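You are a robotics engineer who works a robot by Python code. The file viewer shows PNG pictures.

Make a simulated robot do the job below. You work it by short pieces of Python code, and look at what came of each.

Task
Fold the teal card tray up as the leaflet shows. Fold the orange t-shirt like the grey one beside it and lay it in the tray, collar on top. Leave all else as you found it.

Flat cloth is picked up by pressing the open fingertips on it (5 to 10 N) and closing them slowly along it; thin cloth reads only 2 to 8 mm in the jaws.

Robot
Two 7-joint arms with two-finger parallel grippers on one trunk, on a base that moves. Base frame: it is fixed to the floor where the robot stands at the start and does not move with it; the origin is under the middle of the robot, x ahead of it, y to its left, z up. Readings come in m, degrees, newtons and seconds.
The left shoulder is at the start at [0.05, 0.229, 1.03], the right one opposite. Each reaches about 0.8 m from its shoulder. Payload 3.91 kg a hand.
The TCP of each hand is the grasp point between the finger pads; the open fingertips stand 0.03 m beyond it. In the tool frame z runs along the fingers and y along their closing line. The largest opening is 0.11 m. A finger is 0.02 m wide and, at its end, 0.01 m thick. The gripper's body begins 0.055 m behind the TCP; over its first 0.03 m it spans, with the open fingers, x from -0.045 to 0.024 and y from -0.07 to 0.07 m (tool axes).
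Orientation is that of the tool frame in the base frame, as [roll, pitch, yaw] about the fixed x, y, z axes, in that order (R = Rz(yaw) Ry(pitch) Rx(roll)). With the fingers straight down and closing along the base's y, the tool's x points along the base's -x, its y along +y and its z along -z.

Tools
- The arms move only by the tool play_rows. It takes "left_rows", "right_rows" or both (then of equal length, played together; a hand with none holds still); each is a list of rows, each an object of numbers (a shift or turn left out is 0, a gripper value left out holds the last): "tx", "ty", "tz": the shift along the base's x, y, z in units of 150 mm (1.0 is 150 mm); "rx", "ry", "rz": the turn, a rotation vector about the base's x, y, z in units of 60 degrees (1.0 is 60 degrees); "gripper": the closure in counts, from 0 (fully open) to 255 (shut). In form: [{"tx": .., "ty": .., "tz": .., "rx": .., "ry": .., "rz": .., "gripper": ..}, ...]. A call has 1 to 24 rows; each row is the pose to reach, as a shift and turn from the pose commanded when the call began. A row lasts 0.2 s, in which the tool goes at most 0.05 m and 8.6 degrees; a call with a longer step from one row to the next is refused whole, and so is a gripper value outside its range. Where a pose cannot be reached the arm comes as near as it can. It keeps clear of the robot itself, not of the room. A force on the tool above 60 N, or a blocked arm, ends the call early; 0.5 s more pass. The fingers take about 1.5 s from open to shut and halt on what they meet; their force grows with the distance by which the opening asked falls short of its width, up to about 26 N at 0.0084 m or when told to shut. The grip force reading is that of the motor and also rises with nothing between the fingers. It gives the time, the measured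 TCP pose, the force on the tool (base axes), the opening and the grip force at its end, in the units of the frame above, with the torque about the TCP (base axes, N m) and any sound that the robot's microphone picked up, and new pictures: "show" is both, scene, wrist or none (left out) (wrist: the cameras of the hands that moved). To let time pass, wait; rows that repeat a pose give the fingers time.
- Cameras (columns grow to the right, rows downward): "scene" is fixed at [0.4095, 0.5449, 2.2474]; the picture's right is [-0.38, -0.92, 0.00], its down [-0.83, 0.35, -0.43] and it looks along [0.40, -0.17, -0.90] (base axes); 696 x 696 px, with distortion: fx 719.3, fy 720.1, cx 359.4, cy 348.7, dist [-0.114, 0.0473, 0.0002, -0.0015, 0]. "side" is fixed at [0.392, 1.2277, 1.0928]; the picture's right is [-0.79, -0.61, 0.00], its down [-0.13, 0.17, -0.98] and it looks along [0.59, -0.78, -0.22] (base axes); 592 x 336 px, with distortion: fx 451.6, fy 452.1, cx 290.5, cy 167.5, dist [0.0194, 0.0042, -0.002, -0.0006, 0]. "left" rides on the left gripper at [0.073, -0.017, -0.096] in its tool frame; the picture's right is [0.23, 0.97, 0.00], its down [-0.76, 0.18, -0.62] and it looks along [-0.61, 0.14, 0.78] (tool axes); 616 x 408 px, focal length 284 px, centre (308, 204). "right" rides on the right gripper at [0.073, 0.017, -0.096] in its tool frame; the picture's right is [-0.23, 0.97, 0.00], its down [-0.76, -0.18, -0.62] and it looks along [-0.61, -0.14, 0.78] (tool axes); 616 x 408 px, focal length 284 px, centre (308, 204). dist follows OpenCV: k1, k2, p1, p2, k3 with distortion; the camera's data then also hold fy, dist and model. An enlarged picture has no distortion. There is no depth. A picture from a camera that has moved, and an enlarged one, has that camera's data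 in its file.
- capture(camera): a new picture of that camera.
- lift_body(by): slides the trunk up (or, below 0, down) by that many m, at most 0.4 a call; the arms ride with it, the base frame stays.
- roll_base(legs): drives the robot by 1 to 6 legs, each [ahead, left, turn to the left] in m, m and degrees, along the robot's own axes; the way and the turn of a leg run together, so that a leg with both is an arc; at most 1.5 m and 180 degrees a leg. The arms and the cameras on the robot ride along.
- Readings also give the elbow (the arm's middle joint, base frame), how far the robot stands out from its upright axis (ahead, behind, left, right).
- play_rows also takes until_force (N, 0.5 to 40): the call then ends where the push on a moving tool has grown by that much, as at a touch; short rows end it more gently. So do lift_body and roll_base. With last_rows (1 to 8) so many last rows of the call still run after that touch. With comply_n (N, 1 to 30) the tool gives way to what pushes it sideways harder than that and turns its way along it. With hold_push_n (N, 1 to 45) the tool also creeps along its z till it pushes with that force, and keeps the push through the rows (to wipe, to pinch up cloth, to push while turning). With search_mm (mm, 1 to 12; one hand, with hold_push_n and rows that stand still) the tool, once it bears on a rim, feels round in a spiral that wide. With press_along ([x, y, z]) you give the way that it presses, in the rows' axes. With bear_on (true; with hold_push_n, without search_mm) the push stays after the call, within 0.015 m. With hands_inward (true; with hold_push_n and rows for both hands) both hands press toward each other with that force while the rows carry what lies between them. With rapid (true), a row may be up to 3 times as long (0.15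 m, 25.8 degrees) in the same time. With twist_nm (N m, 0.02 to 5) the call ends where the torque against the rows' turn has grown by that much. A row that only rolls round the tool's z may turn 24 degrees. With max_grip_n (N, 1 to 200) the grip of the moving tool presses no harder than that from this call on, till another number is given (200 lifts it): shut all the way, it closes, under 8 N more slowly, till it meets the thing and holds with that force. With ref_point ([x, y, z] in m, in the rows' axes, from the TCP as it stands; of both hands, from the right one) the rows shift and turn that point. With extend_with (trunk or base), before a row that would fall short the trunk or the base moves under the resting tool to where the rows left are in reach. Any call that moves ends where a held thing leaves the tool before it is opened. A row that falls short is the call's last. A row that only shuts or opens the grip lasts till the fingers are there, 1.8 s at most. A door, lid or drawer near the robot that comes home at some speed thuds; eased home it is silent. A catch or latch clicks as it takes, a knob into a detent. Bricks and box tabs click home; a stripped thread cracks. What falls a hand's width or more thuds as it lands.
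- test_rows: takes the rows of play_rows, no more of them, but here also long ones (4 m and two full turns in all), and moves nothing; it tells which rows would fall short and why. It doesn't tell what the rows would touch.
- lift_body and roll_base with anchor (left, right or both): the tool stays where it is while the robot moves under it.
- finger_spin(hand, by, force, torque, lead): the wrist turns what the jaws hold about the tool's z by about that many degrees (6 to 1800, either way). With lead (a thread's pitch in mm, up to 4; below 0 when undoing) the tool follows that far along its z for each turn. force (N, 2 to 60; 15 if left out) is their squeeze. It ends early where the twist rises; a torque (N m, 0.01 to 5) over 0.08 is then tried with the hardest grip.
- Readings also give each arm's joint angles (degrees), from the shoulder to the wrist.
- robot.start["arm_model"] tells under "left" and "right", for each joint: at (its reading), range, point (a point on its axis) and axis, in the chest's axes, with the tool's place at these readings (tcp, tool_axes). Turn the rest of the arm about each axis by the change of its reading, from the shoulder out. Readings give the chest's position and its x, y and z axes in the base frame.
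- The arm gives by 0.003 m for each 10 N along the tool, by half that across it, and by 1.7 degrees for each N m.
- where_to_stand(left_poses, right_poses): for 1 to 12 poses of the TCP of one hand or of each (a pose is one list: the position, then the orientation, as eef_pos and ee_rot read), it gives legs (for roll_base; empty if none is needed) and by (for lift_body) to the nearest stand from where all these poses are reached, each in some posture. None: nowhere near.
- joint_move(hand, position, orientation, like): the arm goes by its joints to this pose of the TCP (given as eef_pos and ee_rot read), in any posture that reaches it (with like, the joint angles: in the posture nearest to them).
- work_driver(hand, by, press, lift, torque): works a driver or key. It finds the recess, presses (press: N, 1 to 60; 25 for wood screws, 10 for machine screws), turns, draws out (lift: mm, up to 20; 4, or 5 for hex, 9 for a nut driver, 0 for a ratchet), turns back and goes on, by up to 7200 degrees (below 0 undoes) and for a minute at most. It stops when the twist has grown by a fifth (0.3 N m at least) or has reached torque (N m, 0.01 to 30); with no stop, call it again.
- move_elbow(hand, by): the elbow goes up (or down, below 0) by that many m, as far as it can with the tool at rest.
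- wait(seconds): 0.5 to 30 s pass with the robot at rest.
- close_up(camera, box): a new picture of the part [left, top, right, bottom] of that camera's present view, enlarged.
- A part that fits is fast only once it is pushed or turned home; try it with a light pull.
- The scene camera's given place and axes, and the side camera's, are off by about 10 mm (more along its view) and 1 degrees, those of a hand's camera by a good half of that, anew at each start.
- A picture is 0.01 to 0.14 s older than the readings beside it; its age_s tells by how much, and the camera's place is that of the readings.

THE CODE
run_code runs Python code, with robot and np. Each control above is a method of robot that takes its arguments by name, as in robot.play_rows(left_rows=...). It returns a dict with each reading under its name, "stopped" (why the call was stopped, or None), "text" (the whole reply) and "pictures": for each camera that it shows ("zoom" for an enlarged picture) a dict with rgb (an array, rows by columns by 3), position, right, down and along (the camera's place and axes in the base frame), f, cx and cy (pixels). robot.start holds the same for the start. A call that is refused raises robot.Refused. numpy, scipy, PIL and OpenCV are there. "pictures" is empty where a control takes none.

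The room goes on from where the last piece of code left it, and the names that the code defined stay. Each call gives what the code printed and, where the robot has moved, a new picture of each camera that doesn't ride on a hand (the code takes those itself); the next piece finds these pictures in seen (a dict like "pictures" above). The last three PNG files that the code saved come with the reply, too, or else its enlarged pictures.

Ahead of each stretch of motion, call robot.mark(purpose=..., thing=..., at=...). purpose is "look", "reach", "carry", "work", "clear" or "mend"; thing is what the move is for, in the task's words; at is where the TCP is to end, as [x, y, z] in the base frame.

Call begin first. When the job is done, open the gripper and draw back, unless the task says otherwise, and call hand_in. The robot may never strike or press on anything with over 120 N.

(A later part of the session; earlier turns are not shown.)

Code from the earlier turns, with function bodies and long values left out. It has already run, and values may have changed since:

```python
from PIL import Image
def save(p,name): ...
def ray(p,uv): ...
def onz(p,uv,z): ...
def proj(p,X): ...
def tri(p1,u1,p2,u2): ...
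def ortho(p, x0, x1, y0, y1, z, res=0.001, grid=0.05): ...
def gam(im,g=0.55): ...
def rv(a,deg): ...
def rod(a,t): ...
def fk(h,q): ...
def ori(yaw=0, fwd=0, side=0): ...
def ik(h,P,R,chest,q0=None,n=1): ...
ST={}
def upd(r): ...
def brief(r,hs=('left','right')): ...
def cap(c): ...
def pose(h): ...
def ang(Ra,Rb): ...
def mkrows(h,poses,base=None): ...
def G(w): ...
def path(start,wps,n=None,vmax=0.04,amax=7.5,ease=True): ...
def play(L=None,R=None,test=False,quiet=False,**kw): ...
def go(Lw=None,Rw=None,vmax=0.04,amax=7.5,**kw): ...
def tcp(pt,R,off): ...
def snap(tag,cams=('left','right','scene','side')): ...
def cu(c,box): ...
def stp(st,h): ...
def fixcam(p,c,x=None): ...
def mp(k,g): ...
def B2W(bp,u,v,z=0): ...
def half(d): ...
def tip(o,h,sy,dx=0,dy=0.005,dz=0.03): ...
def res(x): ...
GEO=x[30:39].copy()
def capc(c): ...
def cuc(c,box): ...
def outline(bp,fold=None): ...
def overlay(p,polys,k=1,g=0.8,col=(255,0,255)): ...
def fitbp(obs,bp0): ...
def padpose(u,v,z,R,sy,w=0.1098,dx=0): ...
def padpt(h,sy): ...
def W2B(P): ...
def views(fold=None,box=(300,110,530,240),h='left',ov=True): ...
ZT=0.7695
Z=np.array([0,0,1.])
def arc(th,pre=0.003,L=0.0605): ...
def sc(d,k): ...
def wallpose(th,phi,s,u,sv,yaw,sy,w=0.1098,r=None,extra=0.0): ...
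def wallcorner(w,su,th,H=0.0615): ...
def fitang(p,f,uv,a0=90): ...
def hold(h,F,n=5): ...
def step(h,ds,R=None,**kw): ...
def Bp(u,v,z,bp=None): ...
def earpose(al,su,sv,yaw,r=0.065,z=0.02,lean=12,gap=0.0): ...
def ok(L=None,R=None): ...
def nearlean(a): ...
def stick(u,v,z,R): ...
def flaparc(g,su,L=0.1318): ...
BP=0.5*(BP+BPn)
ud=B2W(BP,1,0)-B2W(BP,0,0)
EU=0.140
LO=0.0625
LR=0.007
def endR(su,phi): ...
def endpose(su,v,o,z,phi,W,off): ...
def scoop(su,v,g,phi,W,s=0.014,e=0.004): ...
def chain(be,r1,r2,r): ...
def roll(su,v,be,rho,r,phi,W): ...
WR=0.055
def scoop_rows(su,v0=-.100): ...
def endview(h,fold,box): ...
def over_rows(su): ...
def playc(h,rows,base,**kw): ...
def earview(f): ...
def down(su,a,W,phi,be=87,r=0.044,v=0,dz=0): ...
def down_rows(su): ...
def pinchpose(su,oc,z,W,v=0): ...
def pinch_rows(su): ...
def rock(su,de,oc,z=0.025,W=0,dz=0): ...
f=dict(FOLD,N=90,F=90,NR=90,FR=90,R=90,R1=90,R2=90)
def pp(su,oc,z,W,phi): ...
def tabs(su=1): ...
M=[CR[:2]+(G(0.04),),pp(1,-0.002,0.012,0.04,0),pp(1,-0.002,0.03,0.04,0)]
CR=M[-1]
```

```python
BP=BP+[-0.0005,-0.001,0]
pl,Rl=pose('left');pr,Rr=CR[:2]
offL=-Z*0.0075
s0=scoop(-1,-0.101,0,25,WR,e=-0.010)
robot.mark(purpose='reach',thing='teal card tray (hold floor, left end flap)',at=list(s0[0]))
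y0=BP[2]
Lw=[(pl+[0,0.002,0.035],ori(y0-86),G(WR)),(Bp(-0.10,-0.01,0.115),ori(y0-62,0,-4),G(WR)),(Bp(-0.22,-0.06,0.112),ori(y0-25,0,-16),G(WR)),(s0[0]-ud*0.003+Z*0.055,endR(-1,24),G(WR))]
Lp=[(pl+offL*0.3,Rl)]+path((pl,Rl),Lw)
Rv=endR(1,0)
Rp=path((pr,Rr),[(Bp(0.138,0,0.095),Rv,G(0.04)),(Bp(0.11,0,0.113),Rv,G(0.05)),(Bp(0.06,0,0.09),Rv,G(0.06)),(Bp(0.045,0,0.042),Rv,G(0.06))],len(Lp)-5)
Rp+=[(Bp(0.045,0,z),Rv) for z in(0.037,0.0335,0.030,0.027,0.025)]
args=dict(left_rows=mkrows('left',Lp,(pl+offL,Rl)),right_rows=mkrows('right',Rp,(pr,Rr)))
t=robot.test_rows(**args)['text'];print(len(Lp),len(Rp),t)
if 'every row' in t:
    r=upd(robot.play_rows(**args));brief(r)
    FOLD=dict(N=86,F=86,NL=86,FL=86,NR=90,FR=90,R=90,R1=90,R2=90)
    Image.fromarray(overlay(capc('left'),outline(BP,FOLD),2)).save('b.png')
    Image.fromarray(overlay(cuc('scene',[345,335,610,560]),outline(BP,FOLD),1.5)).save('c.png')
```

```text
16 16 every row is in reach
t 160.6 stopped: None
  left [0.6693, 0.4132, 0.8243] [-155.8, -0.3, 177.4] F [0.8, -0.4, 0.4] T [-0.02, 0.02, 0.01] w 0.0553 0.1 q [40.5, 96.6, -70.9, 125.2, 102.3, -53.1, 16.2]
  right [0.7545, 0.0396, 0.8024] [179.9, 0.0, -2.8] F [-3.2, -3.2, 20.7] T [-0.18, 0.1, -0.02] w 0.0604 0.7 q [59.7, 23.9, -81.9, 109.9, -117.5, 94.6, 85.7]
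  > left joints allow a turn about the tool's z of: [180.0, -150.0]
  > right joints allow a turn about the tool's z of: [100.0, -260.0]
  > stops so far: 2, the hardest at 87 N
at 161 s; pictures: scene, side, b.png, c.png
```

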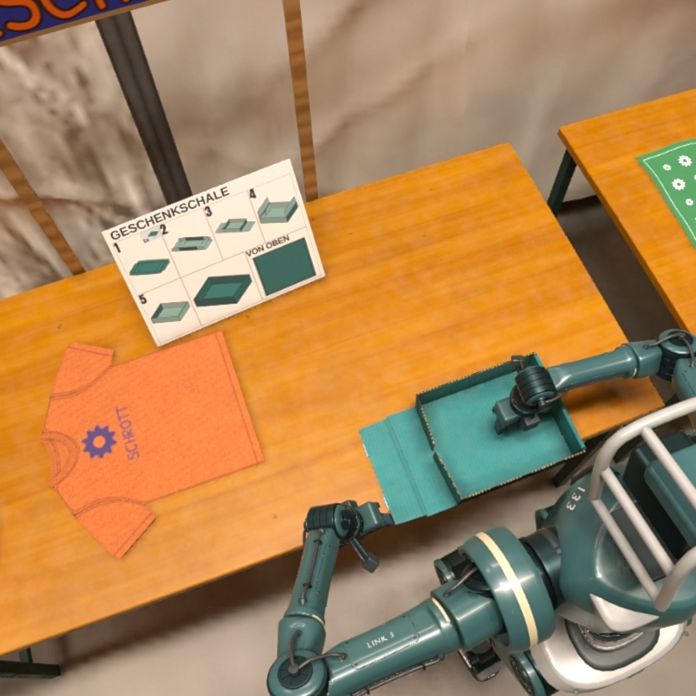

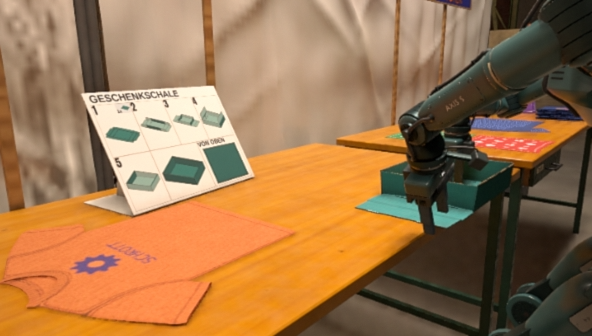

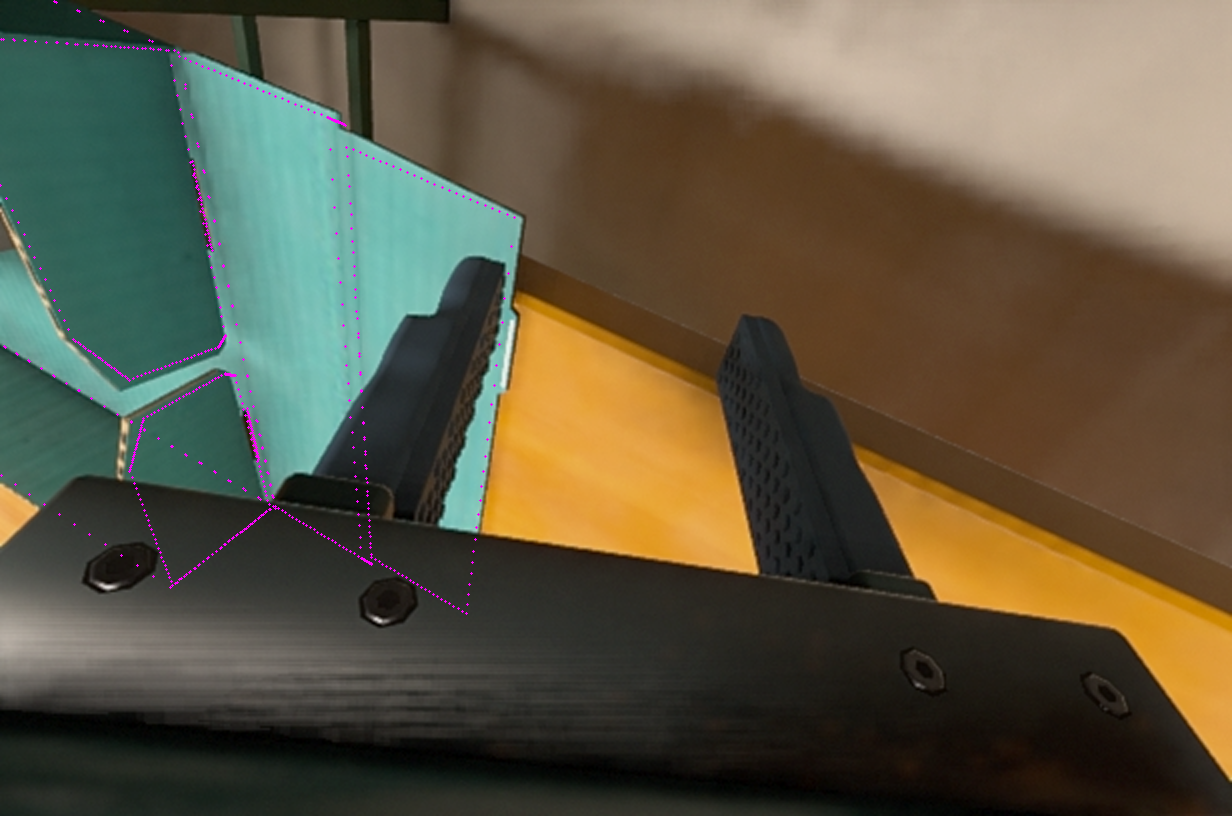

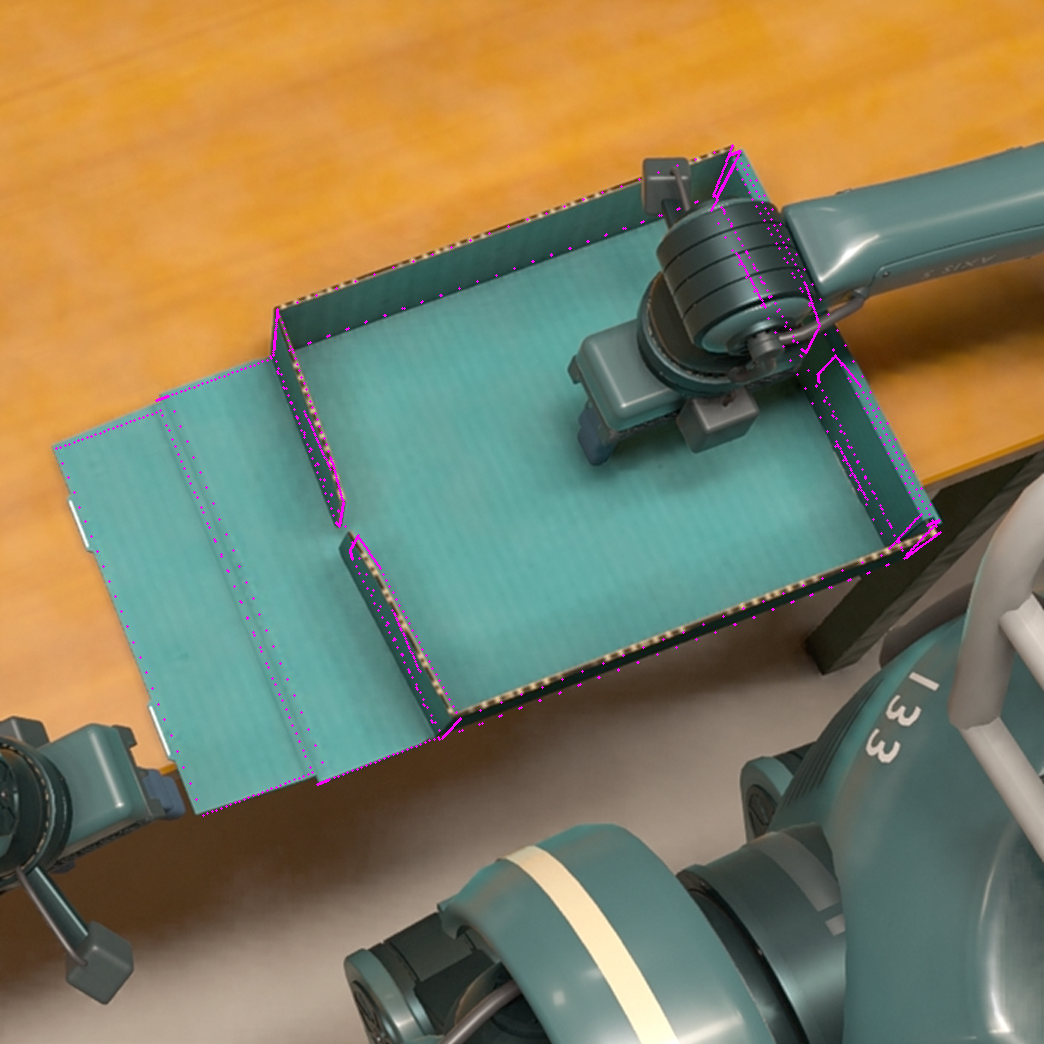

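```python
WR=0.061
s0=scoop(-1,-0.103,0,25,WR,e=-0.008)
A=path(pose('left'),[(s0[0]+Z*0.025,s0[1],G(WR)),s0],3)
S1=[scoop(-1,v,g,ph,WR,s,e) for v,g,ph,s,e in((-.103,0,25,.014,-.002),(-.103,1,25,.014,.002),(-.103,4,25,.014,.003),(-.103,9,25,.014,.004),(-.102,16,25,.014,.004),(-.099,24,25,.014,.004),(-.096,33,25,.014,.004),(-.095,43,25,.014,.005),(-.095,53,25,.015,.005))]+[roll(-1,v,be,rho,r_,ph,WR) for v,be,rho,r_,ph in((-.094,55,15,.046,25),(-.08,63,15,.047,24),(-.055,71,15,.049,23),(-.028,78,15,.051,22),(-.008,83,15,.052,21),(0,86,18,.0525,20))]
ok(L=A+S1)
robot.mark(purpose='work',thing='teal card tray (raise left end wall)',at=list(S1[-1][0]))
r=play(L=A+S1+[S1[-1]]);CL=S1[-1]
print(ST['right_force'])
def lview(fold):
    Image.fromarray(overlay(capc('left'),outline(BP,fold),2,g=0.7)).save('b.png')
    Image.fromarray(overlay(cuc('side',(360,120,520,210)),outline(BP,fold),2,g=0.7)).save('a.png')
    Image.fromarray(overlay(cuc('scene',[385,375,515,515]),[],1.3,g=0.7)).save('c.png')
lview(dict(FOLD,L=86,L1=9,L2=9))
```

```text
t 164.6 stopped: None
  left [0.7659, 0.2641, 0.9045] [-160.1, -0.2, 177.4] F [-2.4, 1.4, -0.2] T [0.01, 0.0, -0.07] w 0.0609 0.2 q [60.6, 61.1, -63.6, 123.5, 89.8, -81.4, 55.8]
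  > left joints allow a turn about the tool's z of: [220.0, -110.0]
  > stops so far: 2, the hardest at 87 N
[-2.4, -3.8, 20.1]
at 165 s; pictures: scene, side, b.png, a.png, c.png
```

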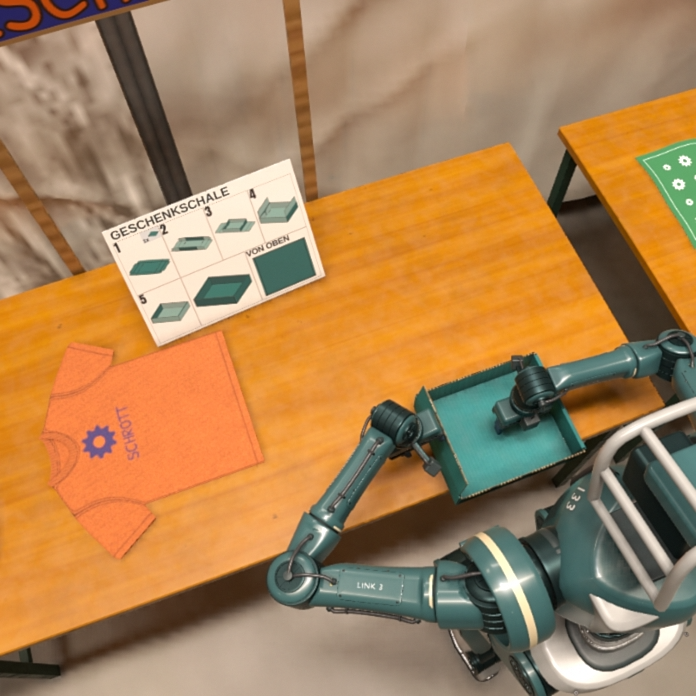

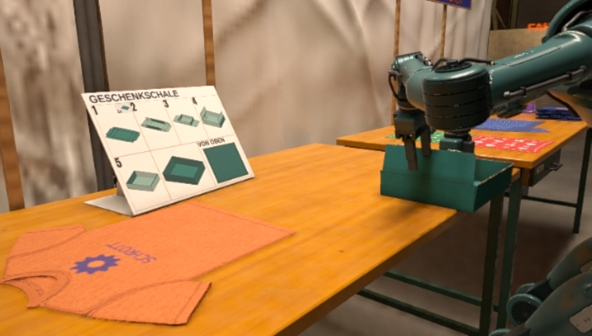

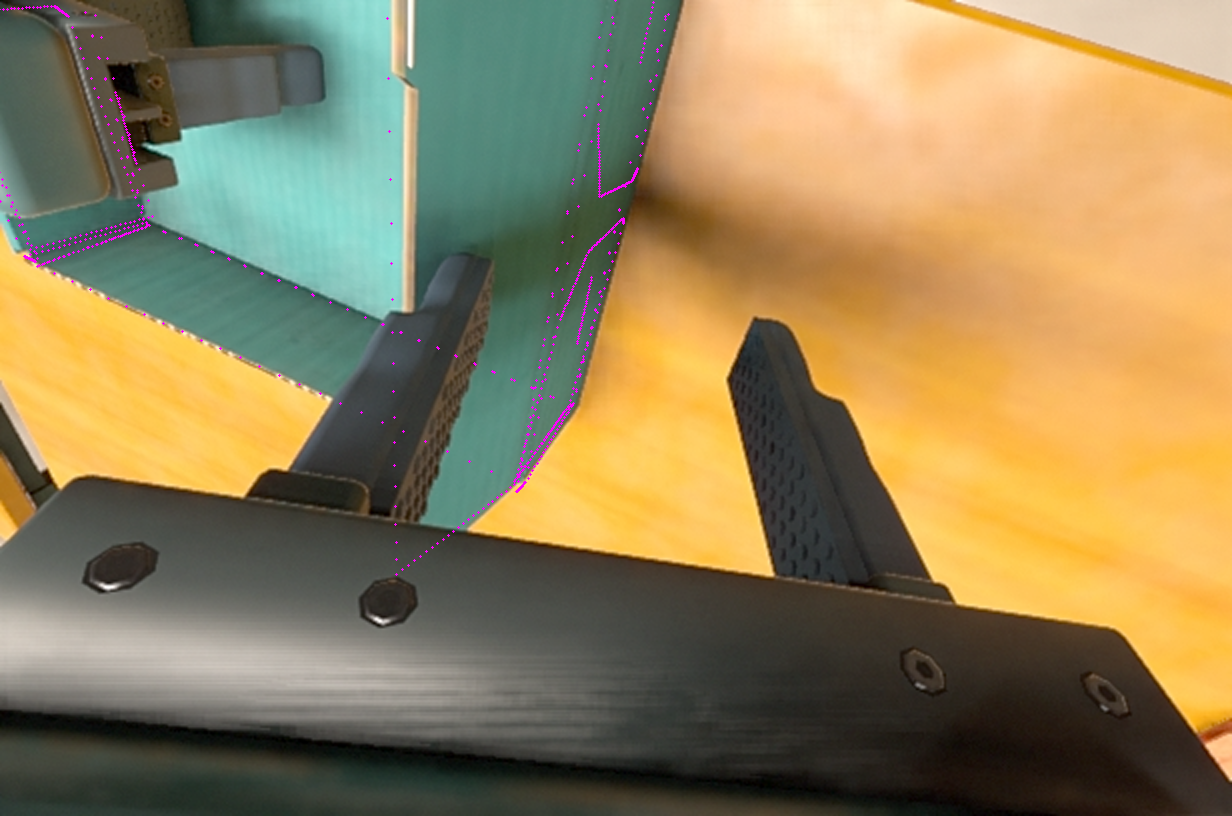

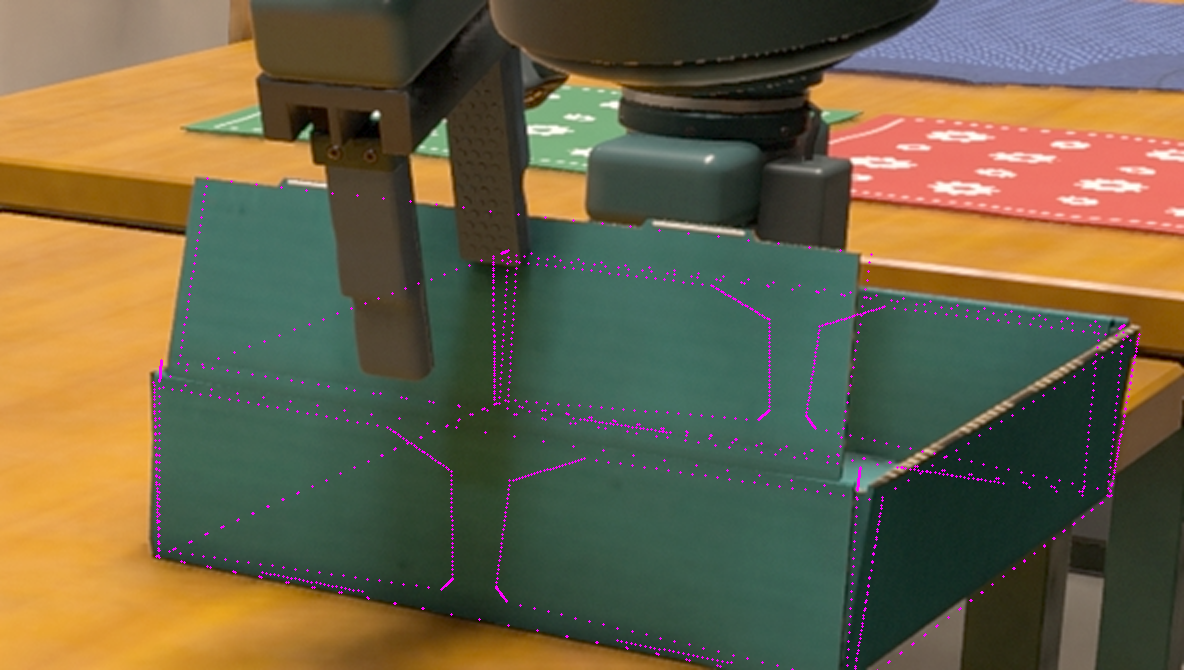

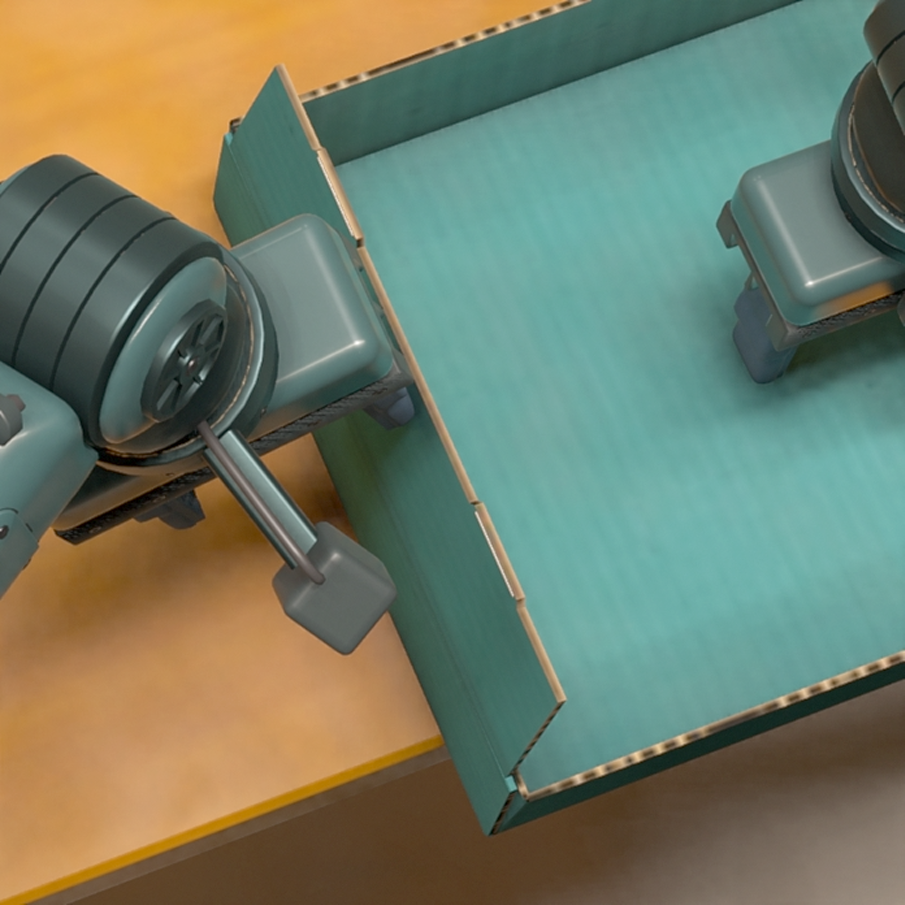

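```python
import inspect
print(LO,LR,EU,GEO)
print(ST.keys())
fold=dict(FOLD,L=86,L1=17,L2=0)
lview(fold)
```

```text
0.0625 0.007 0.14 [0.139  0.1152 0.1339 0.0784 0.0426 0.1373 0.1754 0.2705 0.1075]
dict_keys(['stopped', 'text', 'time', 'left_eef_pos', 'left_ee_rot', 'left_force', 'left_wrist_torque', 'left_grip_width', 'left_gripper_force', 'left_joint angles', 'left_elbow', 'right_eef_pos', 'right_ee_rot', 'right_force', 'right_wrist_torque', 'right_grip_width', 'right_gripper_force', 'right_joint angles', 'right_elbow', 'trunk travel left (down, up)', 'robot x, y, heading', 'stands out', 'chest position', 'chest axes', "left joints allow a turn about the tool's z of", "right joints allow a turn about the tool's z of", 'stopped in row 4 (right hand)', 'left_mean force', 'right_mean force', 'right_still pressing with', 'stopped in row 4 (left hand)', 'stopped in row 5 (left hand)', 'stopped in row 3 (left hand)', 'stops so far', 'stopped in row 7 (right hand)', 'left hand out of reach, approached as far as the arm can', 'heard'])
at 165 s; pictures: b.png, a.png, c.png
```

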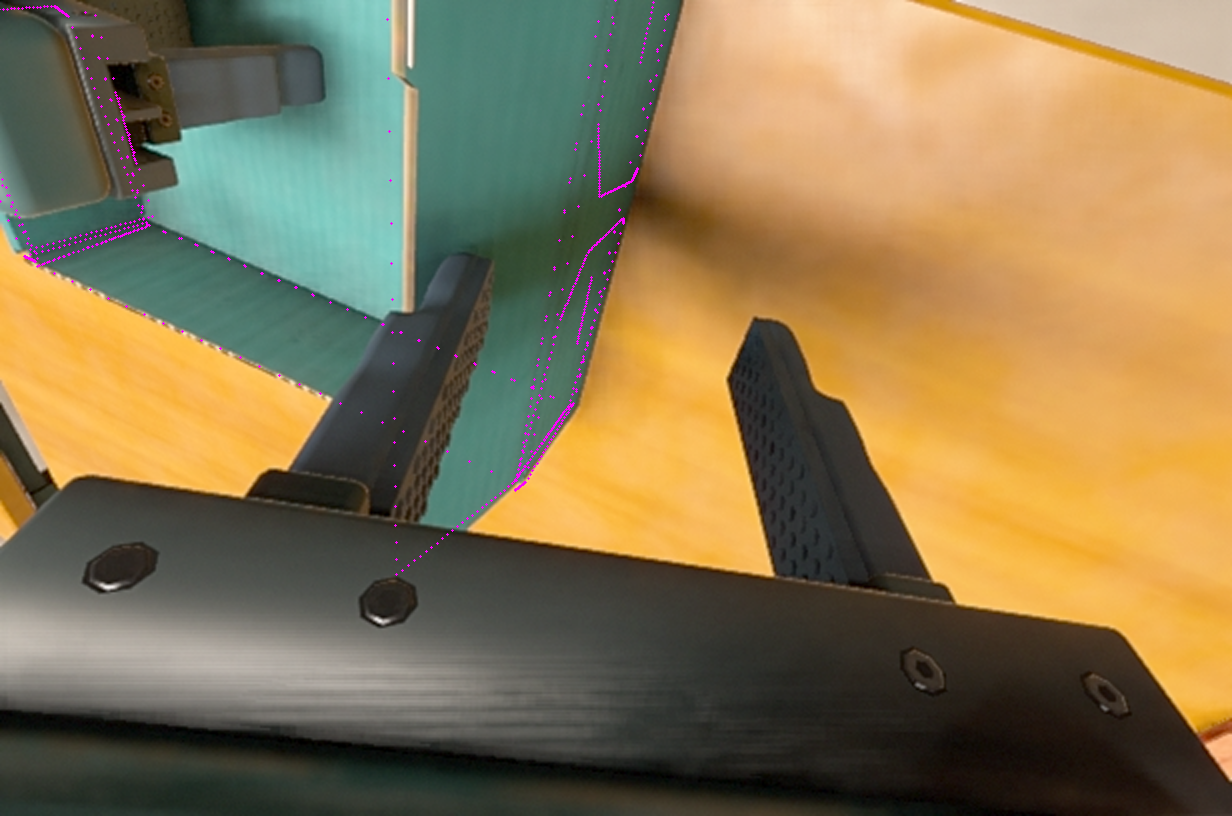

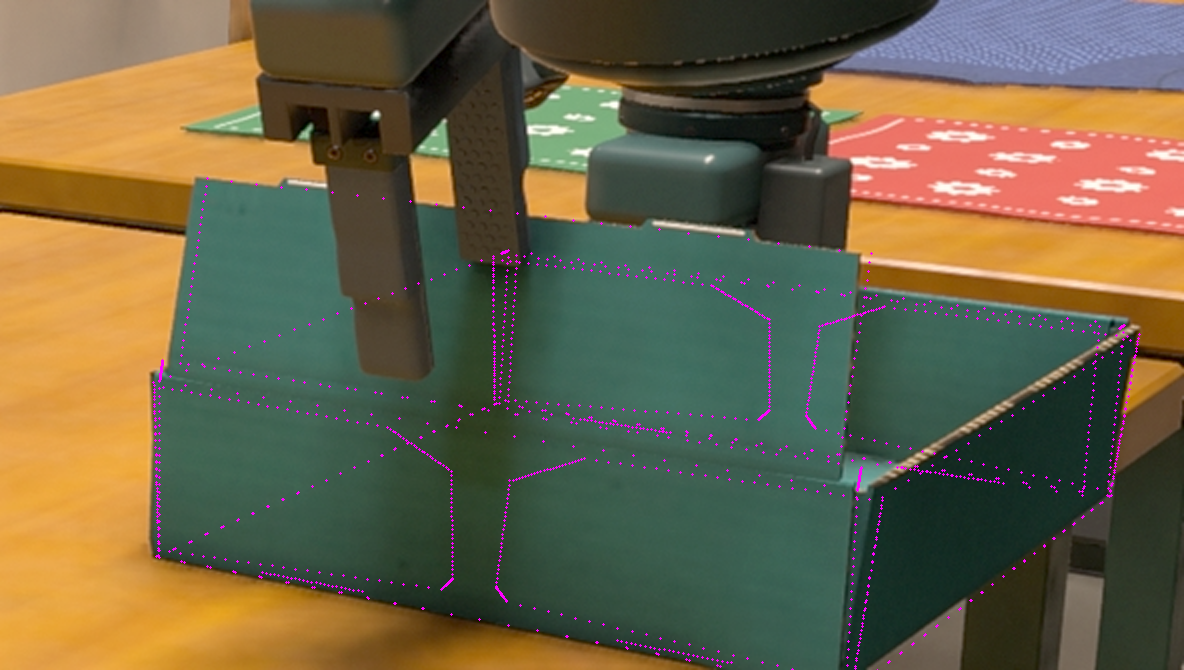

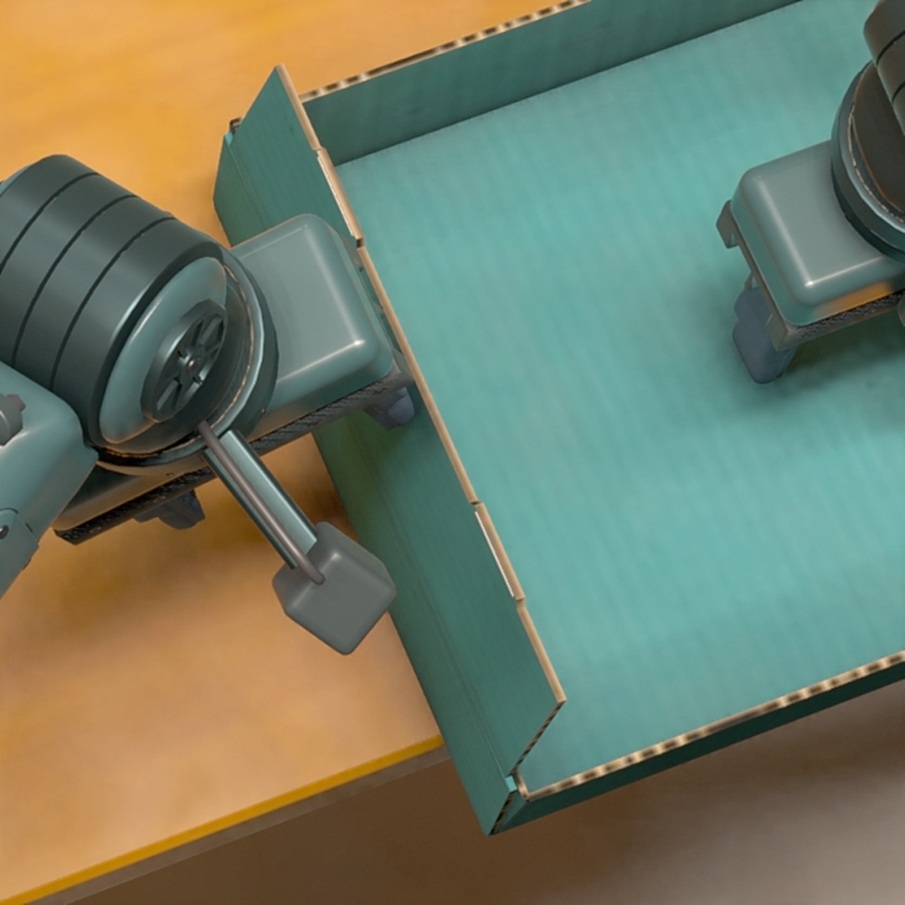

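```python
def oz(su,P):
    u,v=W2B(BP,P)[:2] if True else 0
    return su*u-EU,P[2]-ZT
def show(su,rows):
    for p,R,g in rows:
        W=0.11*(1-g/255)
        a=oz(su,p+R@np.array([0,-W/2,0.03]));b=oz(su,p+R@np.array([0,W/2,0.03]));c=oz(su,p+R@np.array([0,-W/2-0.007,0.027]))
        print('inner pad %.4f %.4f  back %.4f %.4f outer pad %.4f %.4f W %.3f'%(*a,*c,*b,W))
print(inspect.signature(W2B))
show(-1,[CL])
show(-1,[roll(-1,0,86,rho,r,phi,WR) for rho,r,phi in [(18,.0525,20),(30,.0525,19),(42,.0525,18),(54,.0525,17),(66,.0525,16),(76,.0525,15),(84,.046,14),(92,.045,13),(100,.045,12)]])
show(-1,[down(-1,a,W,phi,dz=-0.002) for a,W,phi in [(188,.061,12),(200,.058,9),(212,.053,6),(224,.046,3),(241,.036,0)]])
print(ST['left_force'],ST['right_force'])
```

```text
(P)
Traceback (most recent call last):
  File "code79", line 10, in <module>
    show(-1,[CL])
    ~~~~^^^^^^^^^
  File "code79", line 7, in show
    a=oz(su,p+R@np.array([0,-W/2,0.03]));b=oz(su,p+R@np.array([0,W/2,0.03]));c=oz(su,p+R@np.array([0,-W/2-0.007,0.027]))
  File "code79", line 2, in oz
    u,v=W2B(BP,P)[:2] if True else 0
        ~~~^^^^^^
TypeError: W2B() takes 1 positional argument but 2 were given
at 165 s; pictures: none, as the robot has not moved
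```

```python
def oz(su,P):
    u,v=W2B(P)[:2]
    return su*u-EU,P[2]-ZT
show(-1,[CL])
print()
show(-1,[roll(-1,0,86,rho,r,phi,WR) for rho,r,phi in [(18,.0525,20),(30,.0525,19),(42,.0525,18),(54,.0525,17),(66,.0525,16),(76,.0525,15),(84,.046,14),(92,.045,13),(100,.045,12)]])
print()
show(-1,[down(-1,a,W,phi,dz=-0.002) for a,W,phi in [(188,.061,12),(200,.058,9),(212,.053,6),(224,.046,3),(241,.036,0)]])
print(ST['left_force'],ST['right_force'])
```

```text
inner pad 0.0015 0.1183  back -0.0041 0.1235 outer pad 0.0588 0.0974 W 0.061

inner pad 0.0015 0.1183  back -0.0041 0.1235 outer pad 0.0588 0.0974 W 0.061
inner pad -0.0099 0.1155  back -0.0155 0.1206 outer pad 0.0478 0.0956 W 0.061
inner pad -0.0203 0.1105  back -0.0261 0.1155 outer pad 0.0377 0.0916 W 0.061
inner pad -0.0296 0.1035  back -0.0354 0.1084 outer pad 0.0288 0.0856 W 0.061
inner pad -0.0371 0.0947  back -0.0430 0.0995 outer pad 0.0215 0.0779 W 0.061
inner pad -0.0420 0.0864  back -0.0479 0.0911 outer pad 0.0170 0.0706 W 0.061
inner pad -0.0449 0.0798  back -0.0510 0.0844 outer pad 0.0143 0.0651 W 0.061
inner pad -0.0452 0.0731  back -0.0514 0.0776 outer pad 0.0142 0.0594 W 0.061
inner pad -0.0456 0.0665  back -0.0519 0.0709 outer pad 0.0140 0.0538 W 0.061

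inner pad -0.0471 0.0609  back -0.0533 0.0653 outer pad 0.0126 0.0482 W 0.061
inner pad -0.0456 0.0509  back -0.0520 0.0550 outer pad 0.0117 0.0419 W 0.058
inner pad -0.0420 0.0418  back -0.0487 0.0455 outer pad 0.0107 0.0362 W 0.053
inner pad -0.0367 0.0343  back -0.0435 0.0376 outer pad 0.0092 0.0319 W 0.046
inner pad -0.0267 0.0259  back -0.0337 0.0289 outer pad 0.0093 0.0259 W 0.036
[-2.4, 1.4, -0.2] [-2.4, -3.8, 20.1]
at 165 s; pictures: none, as the robot has not moved
```

```python
rows=[roll(-1,0,86,rho,r,phi,WR) for rho,r,phi in [(24,.0525,19.5),(32,.0525,19),(40,.0525,18),(48,.0525,17.5),(56,.0525,17),(62,.0525,16.5),(66,.0525,16)]]
robot.mark(purpose='work',thing='teal card tray: left end wall, roll the inner panel over',at=[float(x) for x in rows[-1][0]])
r=playc('left',rows,CL);CL=rows[-1]
print(ST['right_force'])
lview(dict(FOLD,L=86,L1=33,L2=33))
```

```text
t 166.5 stopped: None
  left [0.7641, 0.2243, 0.8853] [-164.1, 0.5, 177.5] F [-0.6, 1.6, 2.3] T [-0.11, 0.06, -0.04] w 0.0609 0.1 q [61.0, 52.2, -67.6, 123.7, 81.5, -83.9, 64.5]
  > left joints allow a turn about the tool's z of: [230.0, -110.0]
  > stops so far: 2, the hardest at 87 N
[-1.5, -3.0, 19.6]
at 166 s; pictures: scene, side, b.png, a.png, c.png
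```

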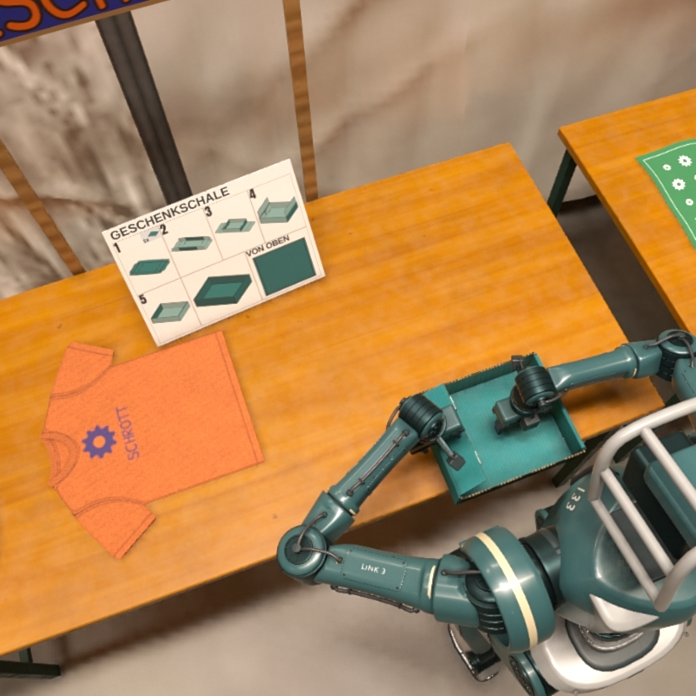

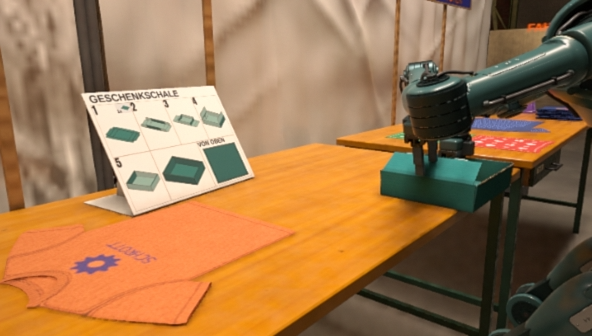

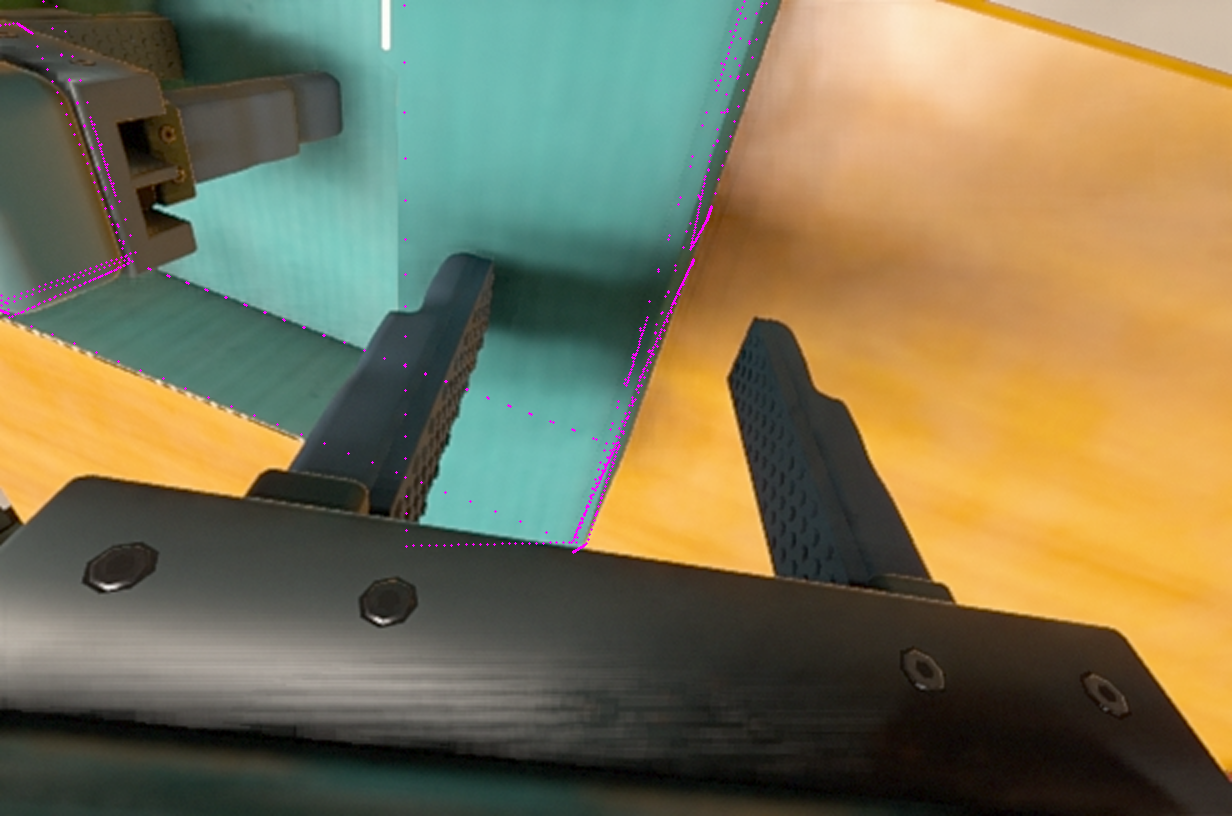

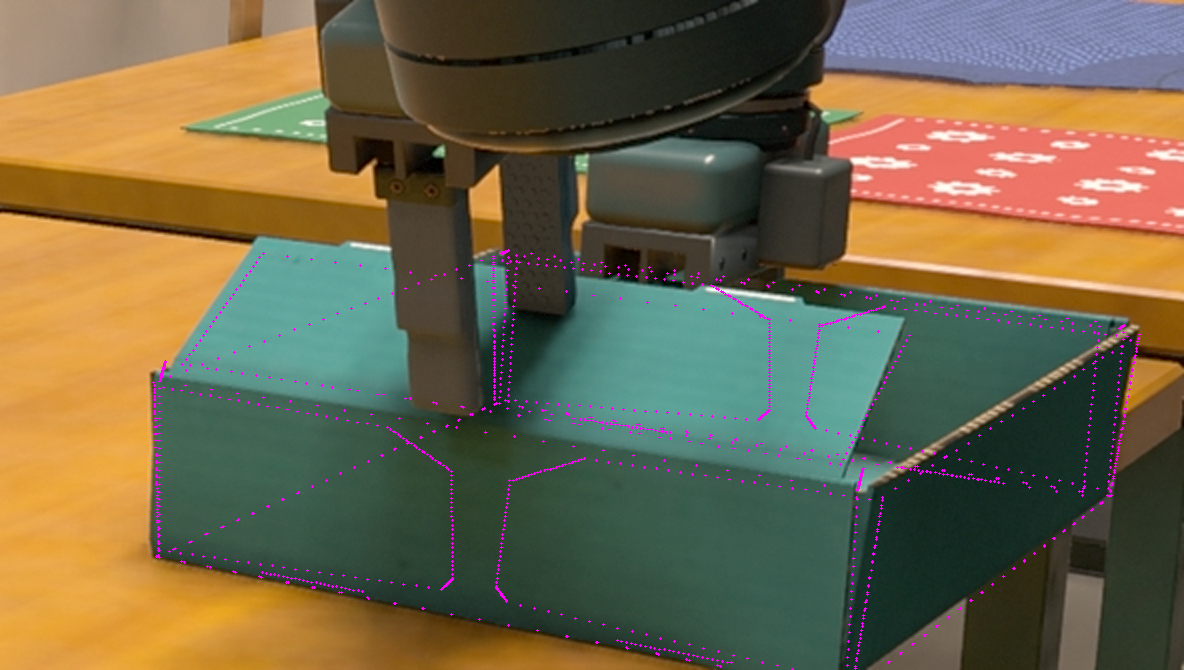

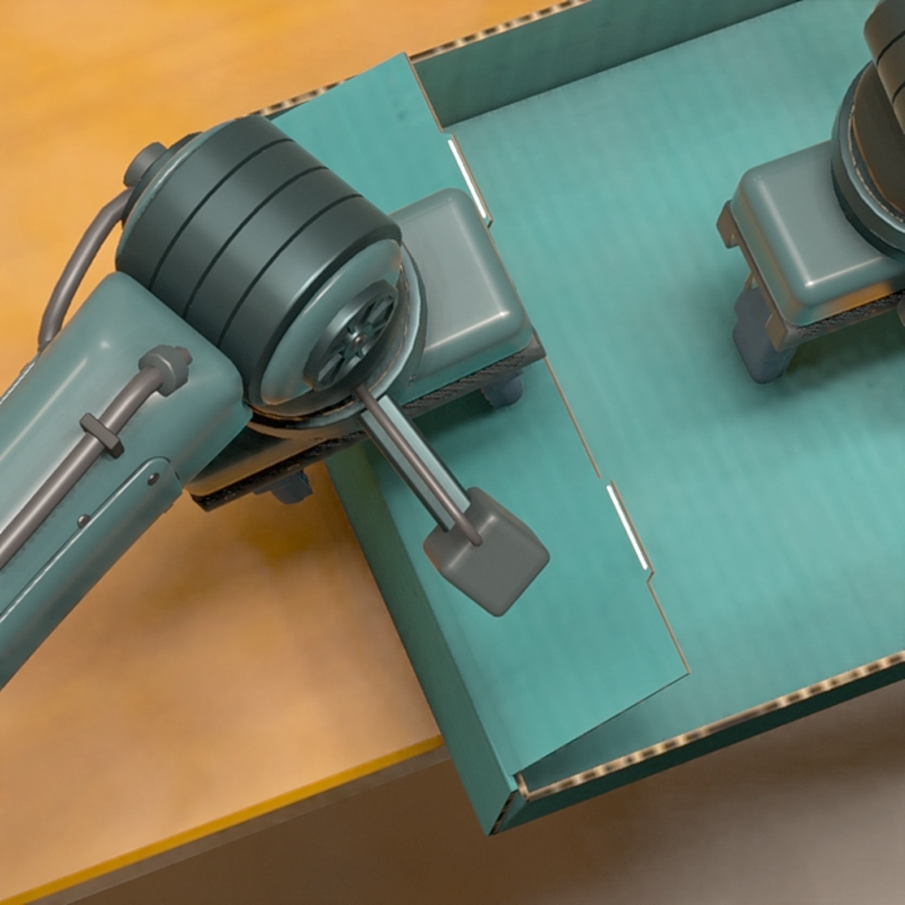

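```python
rows=[roll(-1,0,86,rho,r,phi,WR) for rho,r,phi in [(72,.0525,15.5),(77,.051,15),(84,.046,14),(92,.045,13),(100,.045,12)]]+[down(-1,a,W,phi,dz=-0.001,be=86.5) for a,W,phi in [(192,.061,11),(200,.058,9)]]
show(-1,rows)
robot.mark(purpose='work',thing='teal card tray: left end wall, roll the inner panel over',at=[float(x) for x in rows[-1][0]])
r=playc('left',rows,CL);CL=rows[-1]
print(ST['right_force'])
lview(dict(FOLD,L=86.5,L1=79,L2=34))
```

```text
inner pad -0.0402 0.0898  back -0.0462 0.0946 outer pad 0.0186 0.0735 W 0.061
inner pad -0.0409 0.0851  back -0.0469 0.0898 outer pad 0.0180 0.0693 W 0.061
inner pad -0.0449 0.0798  back -0.0510 0.0844 outer pad 0.0143 0.0651 W 0.061
inner pad -0.0452 0.0731  back -0.0514 0.0776 outer pad 0.0142 0.0594 W 0.061
inner pad -0.0456 0.0665  back -0.0519 0.0709 outer pad 0.0140 0.0538 W 0.061
inner pad -0.0462 0.0585  back -0.0525 0.0628 outer pad 0.0136 0.0469 W 0.061
inner pad -0.0450 0.0519  back -0.0515 0.0560 outer pad 0.0123 0.0428 W 0.058
t 168.5 stopped: None
  left [0.7628, 0.2118, 0.8474] [-170.9, 0.3, 177.1] F [-1.7, -0.4, 2.9] T [-0.09, 0.07, -0.07] w 0.0577 0.8 q [60.1, 45.8, -73.2, 121.1, 72.9, -87.2, 68.4]
  > left joints allow a turn about the tool's z of: [240.0, -110.0]
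  > stops so far: 2, the hardest at 87 N
[-2.1, -3.5, 20.2]
at 169 s; pictures: scene, side, b.png, a.png, c.png
```

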